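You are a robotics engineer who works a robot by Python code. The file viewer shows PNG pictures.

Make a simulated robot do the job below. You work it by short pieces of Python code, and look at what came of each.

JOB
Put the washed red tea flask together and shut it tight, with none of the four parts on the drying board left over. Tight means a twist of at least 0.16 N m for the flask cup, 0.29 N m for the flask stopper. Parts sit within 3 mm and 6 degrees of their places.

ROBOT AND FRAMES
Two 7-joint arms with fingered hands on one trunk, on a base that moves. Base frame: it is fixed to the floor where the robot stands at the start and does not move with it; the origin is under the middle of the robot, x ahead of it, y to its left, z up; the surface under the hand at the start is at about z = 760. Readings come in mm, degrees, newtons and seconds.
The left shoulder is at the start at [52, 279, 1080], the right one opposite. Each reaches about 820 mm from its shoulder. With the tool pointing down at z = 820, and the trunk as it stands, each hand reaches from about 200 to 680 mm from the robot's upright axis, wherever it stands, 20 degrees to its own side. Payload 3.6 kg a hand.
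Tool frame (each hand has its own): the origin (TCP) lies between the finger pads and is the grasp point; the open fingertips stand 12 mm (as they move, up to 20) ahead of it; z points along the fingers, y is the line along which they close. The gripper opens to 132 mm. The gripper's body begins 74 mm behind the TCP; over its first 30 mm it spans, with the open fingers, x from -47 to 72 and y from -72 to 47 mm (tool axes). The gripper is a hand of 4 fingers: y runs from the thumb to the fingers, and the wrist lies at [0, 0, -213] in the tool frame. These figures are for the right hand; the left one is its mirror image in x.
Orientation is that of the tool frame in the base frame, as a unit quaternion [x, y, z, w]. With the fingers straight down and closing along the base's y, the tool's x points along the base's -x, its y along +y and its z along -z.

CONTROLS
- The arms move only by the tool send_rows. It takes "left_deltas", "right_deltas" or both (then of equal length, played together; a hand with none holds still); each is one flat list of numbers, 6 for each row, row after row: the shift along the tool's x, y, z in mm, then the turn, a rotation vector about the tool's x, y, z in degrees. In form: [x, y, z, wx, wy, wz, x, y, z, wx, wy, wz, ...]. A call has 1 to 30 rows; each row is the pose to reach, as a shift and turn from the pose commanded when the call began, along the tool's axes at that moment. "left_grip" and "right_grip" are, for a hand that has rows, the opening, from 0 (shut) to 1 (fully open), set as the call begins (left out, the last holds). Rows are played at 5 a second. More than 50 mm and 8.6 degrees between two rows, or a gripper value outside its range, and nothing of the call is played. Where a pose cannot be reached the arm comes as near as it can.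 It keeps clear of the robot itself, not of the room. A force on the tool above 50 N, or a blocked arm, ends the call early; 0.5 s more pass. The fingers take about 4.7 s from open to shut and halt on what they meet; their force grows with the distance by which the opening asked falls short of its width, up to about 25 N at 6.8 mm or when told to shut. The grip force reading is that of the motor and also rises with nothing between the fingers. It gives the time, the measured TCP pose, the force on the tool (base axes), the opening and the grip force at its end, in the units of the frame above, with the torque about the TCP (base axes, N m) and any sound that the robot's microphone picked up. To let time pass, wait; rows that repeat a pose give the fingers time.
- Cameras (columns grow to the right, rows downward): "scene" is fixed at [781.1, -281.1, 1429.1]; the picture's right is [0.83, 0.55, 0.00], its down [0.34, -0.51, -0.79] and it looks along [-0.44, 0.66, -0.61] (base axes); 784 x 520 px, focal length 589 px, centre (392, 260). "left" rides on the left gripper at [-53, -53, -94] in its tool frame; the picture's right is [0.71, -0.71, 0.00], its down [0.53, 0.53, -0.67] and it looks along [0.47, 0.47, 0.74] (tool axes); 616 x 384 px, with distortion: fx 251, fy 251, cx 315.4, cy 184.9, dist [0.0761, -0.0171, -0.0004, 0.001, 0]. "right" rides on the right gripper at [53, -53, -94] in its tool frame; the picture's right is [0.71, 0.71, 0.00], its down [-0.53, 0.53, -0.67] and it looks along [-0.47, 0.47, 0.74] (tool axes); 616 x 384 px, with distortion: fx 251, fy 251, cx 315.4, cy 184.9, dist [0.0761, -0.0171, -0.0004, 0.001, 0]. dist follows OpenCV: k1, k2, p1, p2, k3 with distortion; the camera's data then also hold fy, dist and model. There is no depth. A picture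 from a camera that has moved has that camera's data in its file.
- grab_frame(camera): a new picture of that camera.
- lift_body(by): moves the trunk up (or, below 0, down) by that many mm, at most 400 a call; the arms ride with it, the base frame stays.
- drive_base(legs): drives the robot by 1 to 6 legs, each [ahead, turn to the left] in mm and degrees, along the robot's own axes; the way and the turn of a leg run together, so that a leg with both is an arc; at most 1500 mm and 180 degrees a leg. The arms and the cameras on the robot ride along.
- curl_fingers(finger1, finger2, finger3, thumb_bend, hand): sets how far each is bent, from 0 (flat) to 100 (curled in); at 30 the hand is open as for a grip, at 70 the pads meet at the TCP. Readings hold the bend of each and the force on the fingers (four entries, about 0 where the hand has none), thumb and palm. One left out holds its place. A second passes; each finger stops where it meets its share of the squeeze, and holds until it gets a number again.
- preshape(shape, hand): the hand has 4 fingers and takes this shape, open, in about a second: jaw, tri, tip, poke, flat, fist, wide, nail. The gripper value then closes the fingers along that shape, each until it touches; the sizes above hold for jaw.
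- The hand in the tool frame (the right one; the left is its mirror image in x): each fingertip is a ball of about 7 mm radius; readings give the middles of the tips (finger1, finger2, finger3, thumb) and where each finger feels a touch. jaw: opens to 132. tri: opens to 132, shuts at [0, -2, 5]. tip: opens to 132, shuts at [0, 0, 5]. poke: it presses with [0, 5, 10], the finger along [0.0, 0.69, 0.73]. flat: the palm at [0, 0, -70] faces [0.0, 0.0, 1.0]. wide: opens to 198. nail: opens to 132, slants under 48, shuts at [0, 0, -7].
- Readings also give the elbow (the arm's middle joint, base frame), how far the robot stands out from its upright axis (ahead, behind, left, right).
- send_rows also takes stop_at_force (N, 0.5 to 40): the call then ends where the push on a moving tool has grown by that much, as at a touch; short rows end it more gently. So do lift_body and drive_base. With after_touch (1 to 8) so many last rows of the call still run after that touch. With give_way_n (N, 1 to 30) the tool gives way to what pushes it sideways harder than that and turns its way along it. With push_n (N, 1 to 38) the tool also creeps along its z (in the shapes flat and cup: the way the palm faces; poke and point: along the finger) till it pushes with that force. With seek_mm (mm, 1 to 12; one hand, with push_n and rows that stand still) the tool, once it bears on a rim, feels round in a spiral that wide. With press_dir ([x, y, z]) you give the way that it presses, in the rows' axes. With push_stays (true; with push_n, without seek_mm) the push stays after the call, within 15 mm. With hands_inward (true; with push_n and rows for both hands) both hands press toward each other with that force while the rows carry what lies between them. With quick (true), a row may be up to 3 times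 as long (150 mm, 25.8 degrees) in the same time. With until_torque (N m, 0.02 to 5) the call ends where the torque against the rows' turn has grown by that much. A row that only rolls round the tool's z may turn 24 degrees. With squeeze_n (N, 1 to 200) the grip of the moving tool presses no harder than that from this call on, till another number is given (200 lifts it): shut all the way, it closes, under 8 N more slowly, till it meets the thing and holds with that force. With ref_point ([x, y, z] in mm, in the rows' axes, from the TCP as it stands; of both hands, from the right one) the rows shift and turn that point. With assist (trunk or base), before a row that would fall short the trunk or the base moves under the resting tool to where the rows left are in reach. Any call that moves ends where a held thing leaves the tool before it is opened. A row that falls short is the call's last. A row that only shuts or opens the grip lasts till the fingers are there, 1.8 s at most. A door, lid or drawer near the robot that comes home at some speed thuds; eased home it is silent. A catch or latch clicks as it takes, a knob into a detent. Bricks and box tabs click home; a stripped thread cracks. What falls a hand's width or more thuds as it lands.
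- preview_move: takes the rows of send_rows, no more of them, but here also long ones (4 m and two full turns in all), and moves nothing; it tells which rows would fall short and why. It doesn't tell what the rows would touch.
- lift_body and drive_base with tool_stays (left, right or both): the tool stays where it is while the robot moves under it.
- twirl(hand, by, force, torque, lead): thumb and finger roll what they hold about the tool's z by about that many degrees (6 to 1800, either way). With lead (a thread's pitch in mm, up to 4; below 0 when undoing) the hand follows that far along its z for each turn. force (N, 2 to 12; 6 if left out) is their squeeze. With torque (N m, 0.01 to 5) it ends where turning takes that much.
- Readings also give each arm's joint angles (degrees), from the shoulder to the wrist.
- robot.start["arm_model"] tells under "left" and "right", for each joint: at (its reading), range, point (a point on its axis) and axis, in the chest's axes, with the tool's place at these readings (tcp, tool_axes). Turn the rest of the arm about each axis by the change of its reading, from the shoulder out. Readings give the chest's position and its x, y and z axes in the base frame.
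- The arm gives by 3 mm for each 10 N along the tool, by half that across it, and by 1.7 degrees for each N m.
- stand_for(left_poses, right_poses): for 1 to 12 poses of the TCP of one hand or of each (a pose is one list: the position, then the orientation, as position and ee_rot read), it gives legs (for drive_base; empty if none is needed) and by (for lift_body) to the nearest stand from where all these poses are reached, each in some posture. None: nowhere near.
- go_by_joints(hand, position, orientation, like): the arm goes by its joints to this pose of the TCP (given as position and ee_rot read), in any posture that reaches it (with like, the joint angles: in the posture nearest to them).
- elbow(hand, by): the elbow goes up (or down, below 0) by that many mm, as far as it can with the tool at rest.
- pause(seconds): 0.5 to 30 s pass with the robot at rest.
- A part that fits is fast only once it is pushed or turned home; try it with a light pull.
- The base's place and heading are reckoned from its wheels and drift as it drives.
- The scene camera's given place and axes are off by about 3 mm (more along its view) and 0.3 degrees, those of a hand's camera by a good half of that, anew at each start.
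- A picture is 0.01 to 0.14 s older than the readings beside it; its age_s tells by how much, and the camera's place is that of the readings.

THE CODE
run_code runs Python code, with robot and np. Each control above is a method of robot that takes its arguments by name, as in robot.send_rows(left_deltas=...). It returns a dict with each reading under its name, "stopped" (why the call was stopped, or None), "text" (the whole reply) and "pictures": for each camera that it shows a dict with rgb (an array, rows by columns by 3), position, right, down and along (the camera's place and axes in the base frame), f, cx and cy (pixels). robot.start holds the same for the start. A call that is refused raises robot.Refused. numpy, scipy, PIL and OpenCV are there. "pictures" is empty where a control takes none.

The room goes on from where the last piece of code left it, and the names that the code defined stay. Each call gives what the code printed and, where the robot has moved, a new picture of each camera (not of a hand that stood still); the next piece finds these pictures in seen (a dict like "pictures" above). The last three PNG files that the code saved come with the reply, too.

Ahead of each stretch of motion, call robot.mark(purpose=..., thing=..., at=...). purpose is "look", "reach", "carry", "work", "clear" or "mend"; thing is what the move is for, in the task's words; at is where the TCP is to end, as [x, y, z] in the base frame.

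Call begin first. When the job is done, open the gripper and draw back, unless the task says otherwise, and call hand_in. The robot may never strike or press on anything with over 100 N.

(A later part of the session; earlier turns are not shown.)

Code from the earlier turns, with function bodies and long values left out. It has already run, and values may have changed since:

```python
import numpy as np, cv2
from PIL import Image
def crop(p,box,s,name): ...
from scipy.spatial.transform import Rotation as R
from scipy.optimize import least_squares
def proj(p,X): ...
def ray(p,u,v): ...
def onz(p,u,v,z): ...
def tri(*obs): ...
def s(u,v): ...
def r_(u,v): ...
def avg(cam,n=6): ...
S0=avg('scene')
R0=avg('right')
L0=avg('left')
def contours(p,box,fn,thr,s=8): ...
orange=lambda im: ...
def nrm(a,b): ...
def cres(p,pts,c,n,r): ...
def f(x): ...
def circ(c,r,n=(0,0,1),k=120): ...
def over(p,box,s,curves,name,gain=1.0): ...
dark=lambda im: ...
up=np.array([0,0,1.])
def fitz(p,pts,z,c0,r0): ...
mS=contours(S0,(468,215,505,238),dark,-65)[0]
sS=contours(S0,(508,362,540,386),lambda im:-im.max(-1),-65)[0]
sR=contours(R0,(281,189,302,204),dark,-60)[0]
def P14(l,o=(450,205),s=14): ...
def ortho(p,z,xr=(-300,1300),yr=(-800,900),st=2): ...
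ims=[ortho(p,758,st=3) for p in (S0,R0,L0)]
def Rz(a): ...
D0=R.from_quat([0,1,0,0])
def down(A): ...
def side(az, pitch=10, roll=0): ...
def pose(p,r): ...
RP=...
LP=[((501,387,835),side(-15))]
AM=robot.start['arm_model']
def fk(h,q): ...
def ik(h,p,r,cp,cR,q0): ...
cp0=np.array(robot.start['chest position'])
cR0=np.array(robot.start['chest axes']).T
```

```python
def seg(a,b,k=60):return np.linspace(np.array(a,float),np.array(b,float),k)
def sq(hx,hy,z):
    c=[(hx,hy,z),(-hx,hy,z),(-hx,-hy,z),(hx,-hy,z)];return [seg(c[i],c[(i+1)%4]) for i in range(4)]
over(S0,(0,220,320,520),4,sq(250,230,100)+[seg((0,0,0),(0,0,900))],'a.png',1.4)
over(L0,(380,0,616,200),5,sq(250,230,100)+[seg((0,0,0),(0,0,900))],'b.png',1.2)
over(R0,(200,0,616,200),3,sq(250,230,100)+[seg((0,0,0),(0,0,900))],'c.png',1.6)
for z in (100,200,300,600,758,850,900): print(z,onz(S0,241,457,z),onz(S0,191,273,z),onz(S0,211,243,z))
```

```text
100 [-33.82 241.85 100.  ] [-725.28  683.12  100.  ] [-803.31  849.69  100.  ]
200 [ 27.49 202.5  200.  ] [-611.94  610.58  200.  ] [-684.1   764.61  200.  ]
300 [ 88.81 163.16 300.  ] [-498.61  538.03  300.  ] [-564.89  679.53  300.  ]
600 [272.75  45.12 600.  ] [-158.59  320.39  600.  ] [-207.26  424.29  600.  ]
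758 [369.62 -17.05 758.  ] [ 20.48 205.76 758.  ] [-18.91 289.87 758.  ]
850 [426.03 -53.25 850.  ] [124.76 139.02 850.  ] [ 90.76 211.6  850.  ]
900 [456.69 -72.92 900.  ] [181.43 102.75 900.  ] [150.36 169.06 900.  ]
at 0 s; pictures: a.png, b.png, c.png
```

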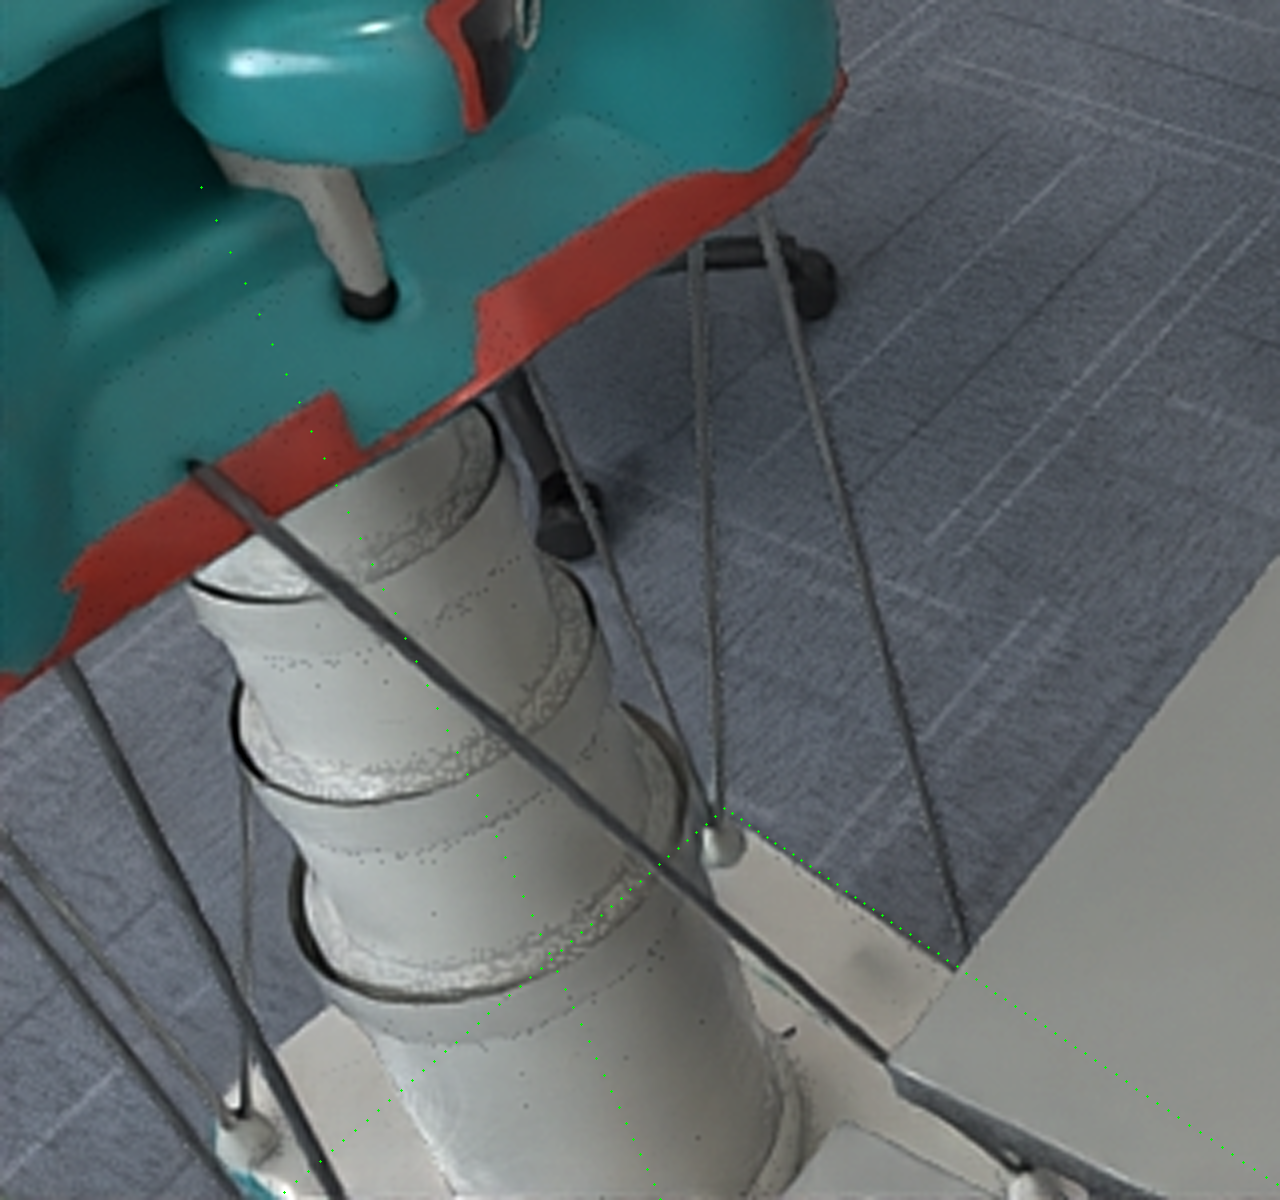

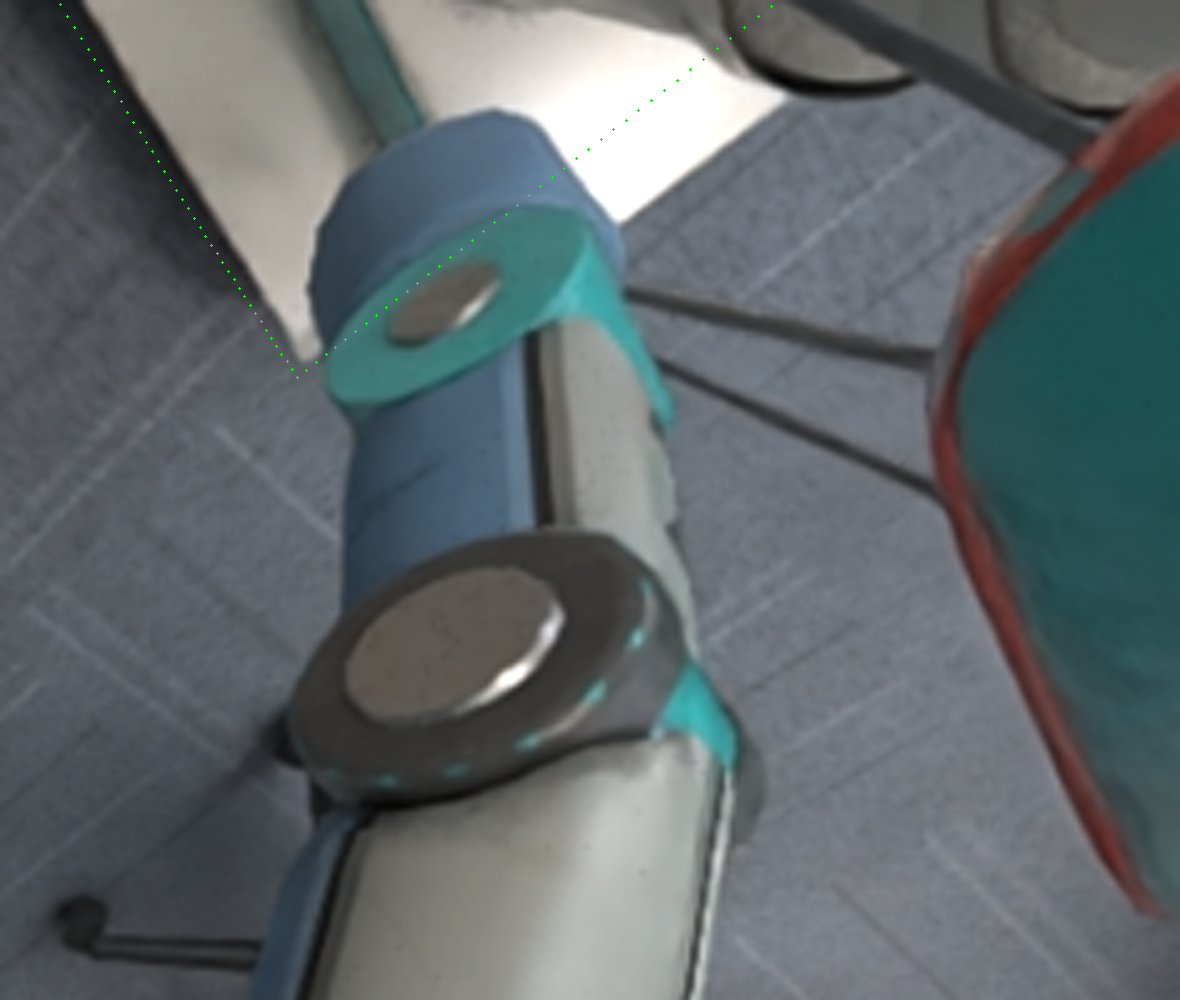

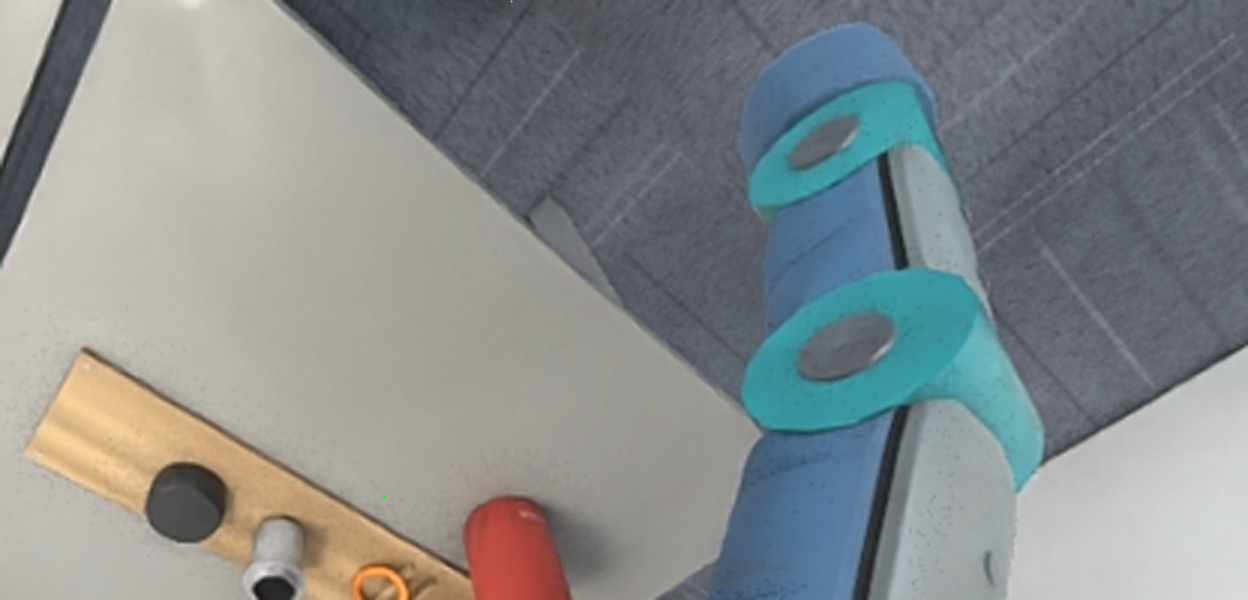

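```python
leg=[onz(R0,382.5,65.5,0),onz(R0,376,72,0),onz(R0,388,70,0)];print(leg)
goal=np.array([55,255]);print([np.linalg.norm(l[:2]-goal) for l in leg])
def show(r,hs=('left','right')):
    print('t',r['clock'],'stopped:',r['stopped'])
    for h in hs:
        print(' ',h,{k:r.get(h+'_'+k) for k in ('position','ee_rot','force','torque','opening','grip_force','finger forces','joint angles')})
    for k in r:
        if 'sound' in k or 'heard' in k: print(k,r[k])
assert min(np.linalg.norm(l[:2]-goal) for l in leg)>342
robot.mark(purpose='reach',thing='red tea flask',at=[501,387,835])
a=np.degrees(np.arctan2(goal[1],goal[0]))
r=robot.drive_base(legs=[[0,float(a)],[float(np.linalg.norm(goal)),0],[0,float(28-a)]])
print(r['text'])
```

```text
[array([347.  , 488.35,   0.  ]), array([384.65, 490.35,   0.  ]), array([340.22, 523.4 ,   0.  ])]
[np.float64(373.78462193832144), np.float64(405.0446718699496), np.float64(391.6490996105648)]
clock: 7.9
left_position: [140.8, 724.4, 1072.0]
left_ee_rot: [-0.248, 0.969, -0.001, 0.0]
left_force: [0.5, -0.3, -0.4]
left_torque: [-0.05, 0.01, -0.02]
left_opening: 131.7
left_grip_force: 0.0
left_shape: jaw
left_bend: [30.0, 30.0, 30.0, 30.0]
left_finger forces: [0.0, 0.1, 0.1, 0.0, 0.0, 0.0]
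left_fingertips: [[-73.0, -0.1, 5.7], [0.4, 72.6, 4.2], [72.9, 0.1, 5.4], [0.3, -72.8, 5.3]]
left_joint angles: [62.3, 93.2, -17.3, 122.5, -58.7, 115.3, -33.8]
left_elbow: [-97.9, 818.4, 1148.3]
right_position: [334.8, 460.9, 1169.5]
right_ee_rot: [-0.249, 0.968, 0.0, -0.002]
right_force: [0.1, 0.8, 0.0]
right_torque: [0.0, -0.01, 0.0]
right_opening: 131.9
right_grip_force: 0.0
right_shape: jaw
right_bend: [30.0, 30.0, 30.0, 30.0]
right_finger forces: [0.0, 0.0, 0.0, 0.1, 0.1, 0.0]
right_fingertips: [[72.7, 0.5, 5.1], [0.0, 72.6, 5.0], [-72.3, -0.5, 5.4], [0.5, -72.9, 5.4]]
right_joint angles: [122.1, 19.0, -52.5, 70.7, 112.2, -115.3, -1.3]
right_elbow: [425.8, 220.4, 1253.8]
trunk travel left (down, up): [-348.0, 328.0]
robot x, y, heading: [51.0, 249.9, 28.8]
stands out: [432.0, 254.0, 637.0, 345.0]
chest position: [63.1, 256.4, 1070.7]
chest axes: [[0.8748, 0.48, -0.0652], [-0.4811, 0.8767, 0.0], [0.0571, 0.0314, 0.9979]]
at 8 s; pictures: scene, right, left
```

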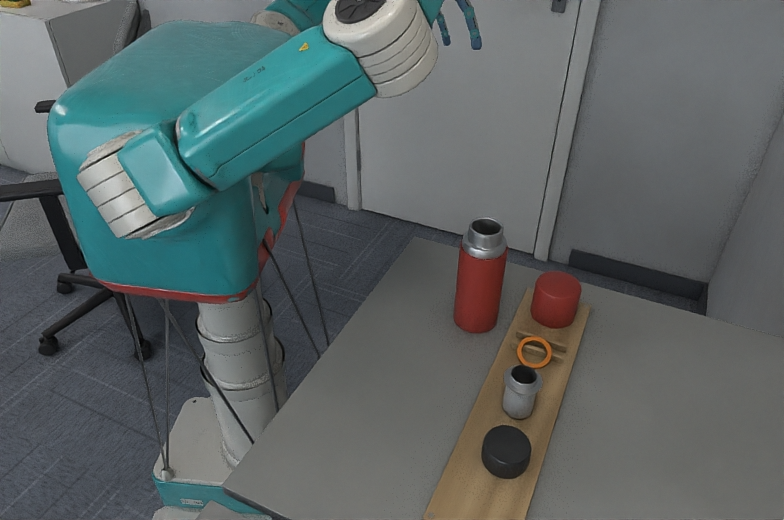

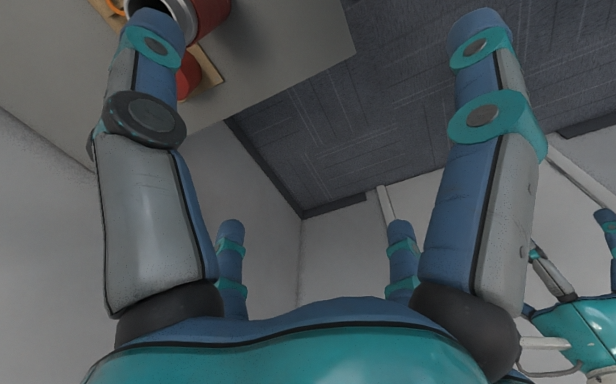

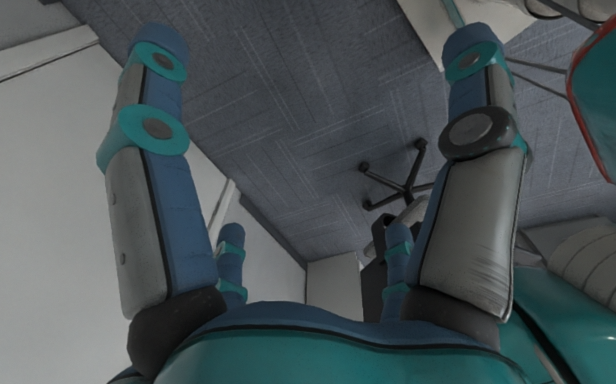

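```python
from scipy.spatial.transform import Slerp
last=r
CMD={}
def meas(h,r=None):
    r=r or last;return np.array(r[h+'_position'],float),R.from_quat(r[h+'_ee_rot'])
def sync(h):CMD[h]=meas(h)
sync('left');sync('right')
def path(h,wps,step=35,dang=7,n=None,smooth=0):
    pts=[CMD[h]]+[(np.array(p,float),r) for p,r in wps]
    L=[max(np.linalg.norm(b[0]-a[0])/step,np.degrees((a[1].inv()*b[1]).magnitude())/dang,1e-3) for a,b in zip(pts,pts[1:])]
    T=np.r_[0,np.cumsum(L)]
    n=n or int(np.ceil(T[-1]))
    t=np.linspace(0,T[-1],n+1);t[-1]=T[-1]
    Pp=np.stack([np.interp(t,T,[p[0][k] for p in pts]) for k in range(3)],1)
    for i in range(smooth):Pp[1:-1]=.25*Pp[:-2]+.5*Pp[1:-1]+.25*Pp[2:]
    Q=Slerp(T,R.concatenate([p[1] for p in pts]))(t)
    return [(Pp[i],Q[i]) for i in range(1,n+1)]
def rows(h,ps):
    p0,r0=CMD[h];out=[]
    for p,r in ps: out+=list(r0.inv().apply(np.array(p,float)-p0))+list((r0.inv()*r).as_rotvec(degrees=True))
    return [float(x) for x in out]
def prev(**ps):
    r=robot.preview_move(**{h+'_deltas':rows(h,p) for h,p in ps.items()});print(r['text']);return r
def go(left=None,right=None,**kw):
    global last
    a={h:p for h,p in (('left',left),('right',right)) if p}
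    last=robot.send_rows(**{h+'_deltas':rows(h,p) for h,p in a.items()},**kw)
    for h,p in a.items():
        if last['stopped'] or 'push_n' in kw or 'give_way_n' in kw: sync(h)
        else: CMD[h]=(np.array(p[-1][0],float),p[-1][1])
    show(last,a.keys())
    for h in a: print('  err',h,meas(h)[0]-CMD[h][0],(meas(h)[1]*CMD[h][1].inv()).as_rotvec(degrees=True))
    return last
F=np.array([501,387.,0])
RL=side(-30,0,-90);zl=RL.apply([0,0,1])
pl=path('left',[(F+[0,0,845]-zl*130,RL),(F+[0,0,842]-zl*70,RL)],smooth=1)
pr=path('right',[((600,280,1010),down(285)),((636,250,900),down(290))],n=len(pl),smooth=3)
print(len(pl))
tips=np.array([[73,0,5],[0,73,5],[-73,0,5],[0,-73,5.]])
for (p,q),(p2,q2) in zip(pl,pr):print(p.round(),(p+q.apply(tips))[:,2].min().round(),(p+q.apply([0,0,-213])).round(),p2.round())
prev(left=pl,right=pr)
```

```text
18
[ 156.  708. 1058.] 1046.0 [ 147.  728. 1270.] [ 354.  447. 1158.]
[ 171.  691. 1044.] 1024.0 [ 152.  730. 1253.] [ 374.  434. 1146.]
[ 186.  674. 1030.] 1004.0 [ 157.  732. 1233.] [ 394.  421. 1134.]
[ 202.  657. 1016.] 983.0 [ 160.  732. 1211.] [ 413.  407. 1122.]
[ 217.  641. 1002.] 963.0 [ 163.  730. 1188.] [ 433.  394. 1110.]
[232. 624. 988.] 944.0 [ 165.  727. 1162.] [ 453.  380. 1099.]
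[247. 607. 974.] 926.0 [ 167.  721. 1135.] [ 472.  367. 1087.]
[263. 590. 960.] 908.0 [ 169.  714. 1107.] [ 492.  354. 1075.]
[278. 574. 946.] 891.0 [ 171.  704. 1077.] [ 512.  340. 1063.]
[293. 557. 932.] 875.0 [ 173.  691. 1046.] [ 531.  327. 1051.]
[308. 540. 918.] 859.0 [ 176.  677. 1014.] [ 551.  314. 1039.]
[324. 523. 904.] 845.0 [179. 659. 982.] [ 570.  301. 1027.]
[339. 507. 891.] 831.0 [183. 639. 950.] [ 587.  289. 1012.]
[354. 490. 877.] 819.0 [188. 617. 917.] [601. 279. 994.]
[369. 473. 863.] 807.0 [194. 593. 885.] [611. 270. 972.]
[387. 456. 851.] 798.0 [204. 566. 855.] [620. 263. 949.]
[411. 439. 845.] 793.0 [227. 546. 845.] [628. 257. 924.]
[440. 422. 842.] 790.0 [256. 528. 842.] [636. 250. 900.]
every row is in reach
left fingertips at the last pose, as now bent (base frame): [[468.0, 465.0, 790.0], [416.0, 375.0, 790.0], [417.0, 375.0, 893.0], [468.0, 464.0, 894.0]]
right fingertips at the last pose, as now bent (base frame): [[606.0, 183.0, 897.0], [571.0, 279.0, 897.0], [667.0, 314.0, 898.0], [703.0, 218.0, 898.0]]
at 8 s; pictures: scene
```

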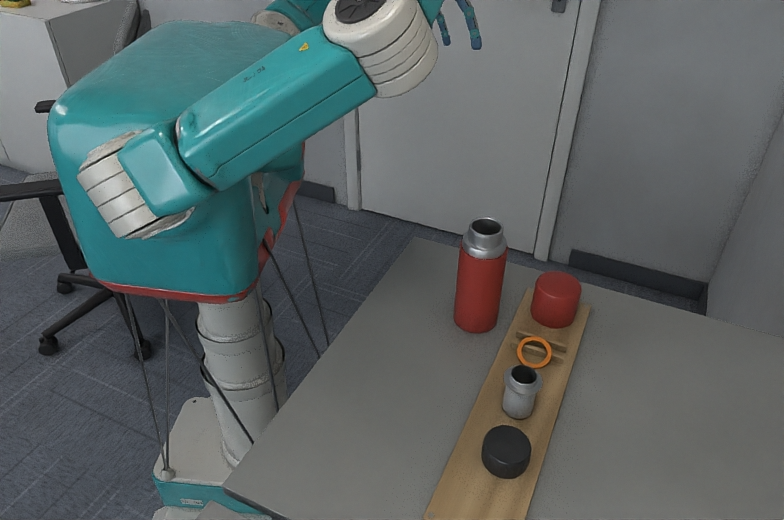

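```python
robot.mark(purpose='reach',thing='red tea flask (left hand) and tea strainer (right hand)',at=[636,250,900])
go(left=pl,right=pr,left_grip=1.0,right_grip=0.65)
print(last['text'])
S1=avg('scene');R1=avg('right');L1=avg('left');st1=last
```

```text
t 11.9 stopped: None
  left {'position': [437.1, 423.5, 840.3], 'ee_rot': [0.562, -0.431, 0.7, -0.091], 'force': [-0.1, 0.2, 0.0], 'torque': [0.02, 0.0, -0.02], 'opening': 131.7, 'grip_force': 0.0, 'finger forces': [0.0, 0.0, 0.0, 0.1, 0.1, 0.0], 'joint angles': [16.5, 20.2, -41.3, 113.1, -135.2, 18.5, 25.6]}
  right {'position': [634.2, 249.2, 901.0], 'ee_rot': [-0.535, 0.845, 0.001, 0.0], 'force': [-0.4, -0.1, -0.9], 'torque': [0.01, 0.01, -0.01], 'opening': 86.2, 'grip_force': 0.2, 'finger forces': [0.0, 0.0, 0.0, 0.1, 0.0, 0.0], 'joint angles': [85.9, 63.0, -74.3, 92.6, 96.8, -87.7, -78.4]}
  err left [-3.28  1.5  -1.7 ] [ 0.    0.22 -0.08]
  err right [-1.8 -0.8  1. ] [ 0.1   0.06 -0.32]
clock: 11.9
left_position: [437.1, 423.5, 840.3]
left_ee_rot: [0.562, -0.431, 0.7, -0.091]
left_force: [-0.1, 0.2, 0.0]
left_torque: [0.02, 0.0, -0.02]
left_opening: 131.7
left_grip_force: 0.0
left_shape: jaw
left_bend: [30.0, 30.0, 30.0, 30.0]
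left_finger forces: [0.0, 0.0, 0.0, 0.1, 0.1, 0.0]
left_fingertips: [[-73.0, -0.1, 5.7], [0.4, 72.6, 4.2], [72.9, 0.1, 5.4], [0.3, -72.8, 5.3]]
left_joint angles: [16.5, 20.2, -41.3, 113.1, -135.2, 18.5, 25.6]
left_elbow: [-10.5, 632.9, 785.2]
right_position: [634.2, 249.2, 901.0]
right_ee_rot: [-0.535, 0.845, 0.001, 0.0]
right_force: [-0.4, -0.1, -0.9]
right_torque: [0.01, 0.01, -0.01]
right_opening: 86.2
right_grip_force: 0.2
right_shape: jaw
right_bend: [44.0, 44.0, 44.0, 45.0]
right_finger forces: [0.0, 0.0, 0.0, 0.1, 0.0, 0.0]
right_fingertips: [[50.2, -0.1, 5.1], [-0.2, 50.2, 4.7], [-50.5, 0.1, 4.9], [0.5, -49.4, 6.7]]
right_joint angles: [85.9, 63.0, -74.3, 92.6, 96.8, -87.7, -78.4]
right_elbow: [534.9, -25.3, 1126.3]
left joints allow a turn about the tool's z of: [230.0, -120.0]
right joints allow a turn about the tool's z of: [250.0, -90.0]
trunk travel left (down, up): [-348.0, 328.0]
robot x, y, heading: [51.0, 249.9, 28.8]
stands out: [573.0, 260.0, 437.0, 545.0]
chest position: [62.7, 256.8, 1071.5]
chest axes: [[0.8749, 0.4801, -0.0644], [-0.4811, 0.8767, -0.0003], [0.0563, 0.0312, 0.9979]]
at 12 s; pictures: scene, right, left
```

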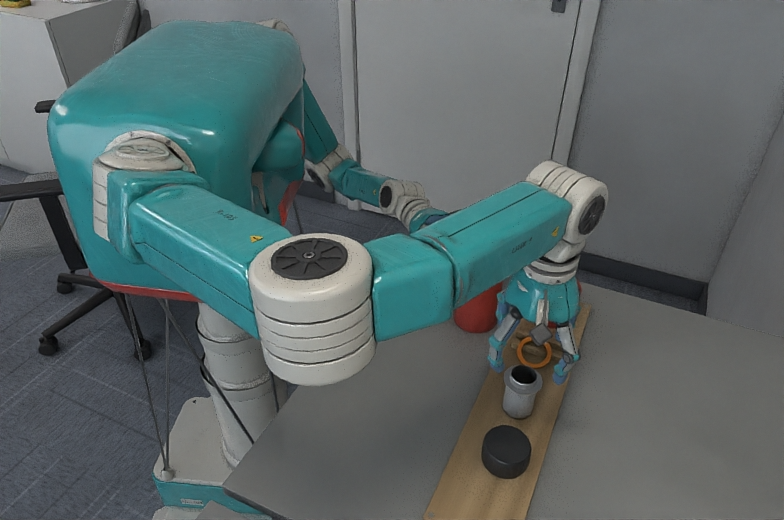

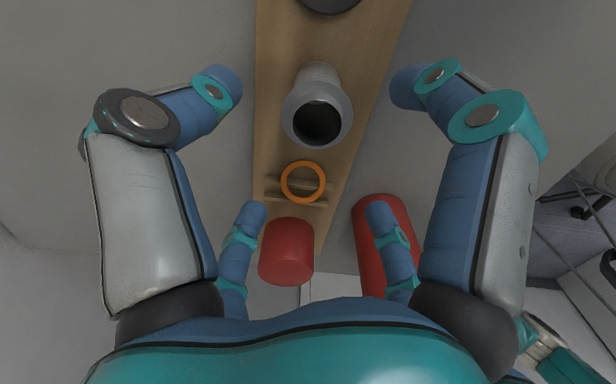

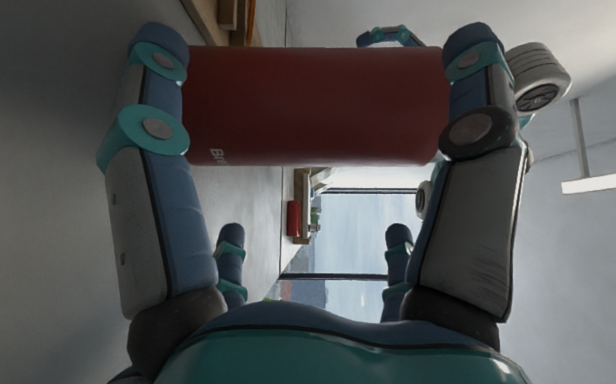

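```python
def model(Fc=(501,387),Sc=(636.3,249),zb=765):
    return [circ((*Fc,758),34.5),circ((*Fc,800),34.5),circ((*Fc,850),34.5),circ((*Fc,900),34.5),circ((*Fc,940),24.7),circ((*Sc,835),16.3),circ((*Sc,825),25.6),circ((*Sc,765),20),circ((616.4,351.2,775.7),25.7,(0,-.45,1)),circ((654,168,793),29.5),circ((654,168,765),29.5),circ((603,461,825),35.3),circ((603,461,765),35.3)]
over(R1,(230,0,430,300),4,model(),'a.png',1.4)
over(L1,(150,0,500,200),4,model(),'b.png',1.6)
over(R1,(255,50,365,220),8,[],'c.png',1.5)
```

```text
at 12 s; pictures: a.png, b.png, c.png
```

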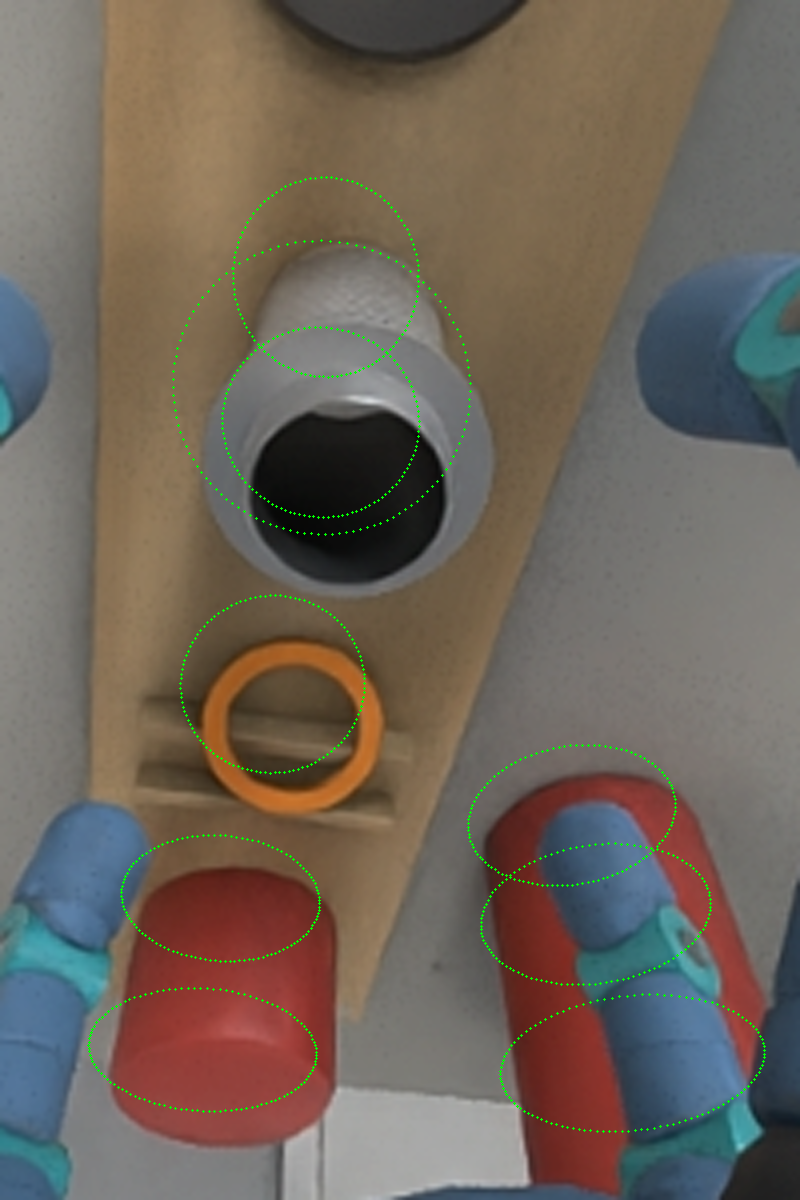

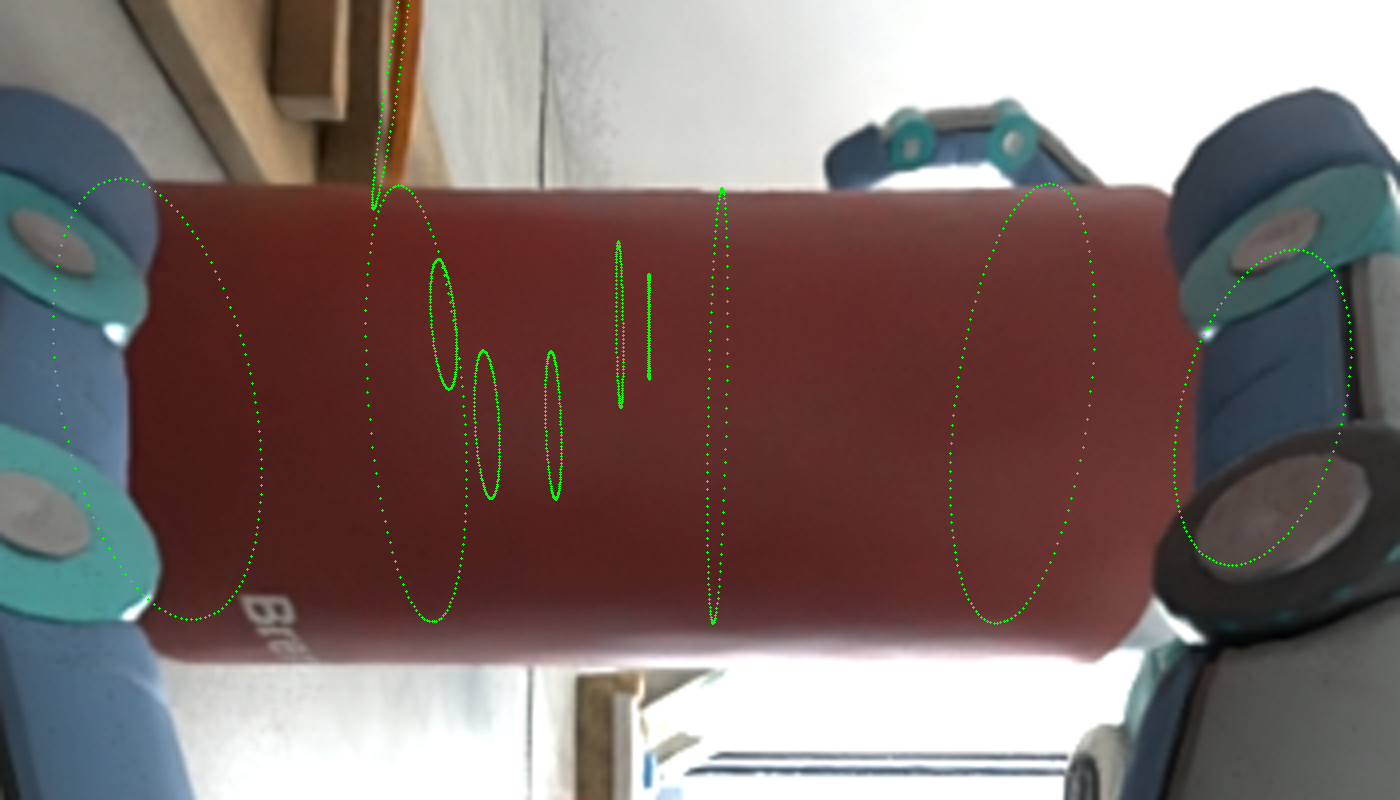

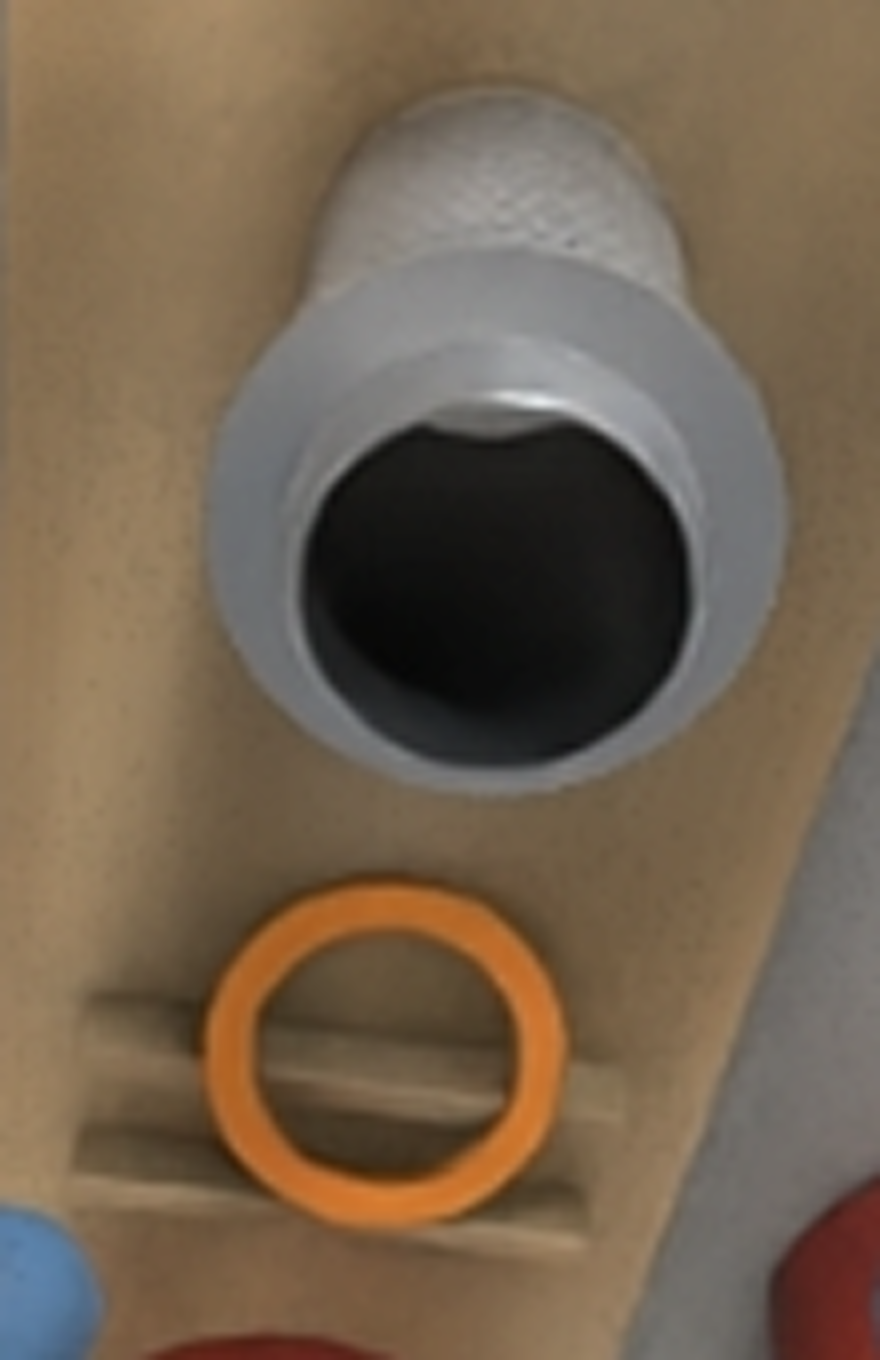

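```python
def tipsW(r,h):
    p,q=meas(h,r);return p+q.apply(np.array(r[h+'_fingertips']))
def sph(p,c,r=7):
    d=c-p['position'];L=np.linalg.norm(d);return circ(c-d*r*r/L/L,r*np.sqrt(1-r*r/L/L),d,50)
over(R1,(170,40,470,260),5,[sph(R1,c) for c in tipsW(st1,'right')],'a.png',1.4)
over(L1,(110,0,530,260),4,[sph(L1,c) for c in tipsW(st1,'left')],'b.png',1.8)
over(S1,(470,310,600,400),10,[sph(S1,c) for c in tipsW(st1,'right')]+[sph(S1,R1['position'],3)],'c.png',1.4)
for h,p,r in (('right',R1,st1),('left',L1,st1),('right',R0,robot.start)):
    a,q=meas(h,r);print(q.inv().apply(p['position']-a),q.inv().apply(p['along'])*100,q.inv().apply(p['right'])*100)
```

```text
[ 54.17 -51.63 -93.95] [-47.24  47.26  74.4 ] [70.71 70.71 -0.03]
[-53.18 -55.21 -93.74] [47.14 47.52 74.29] [ 70.83 -70.59   0.21]
[ 54.3  -53.11 -92.61] [-47.2   47.13  74.51] [70.76 70.66  0.14]
at 12 s; pictures: a.png, b.png, c.png
```

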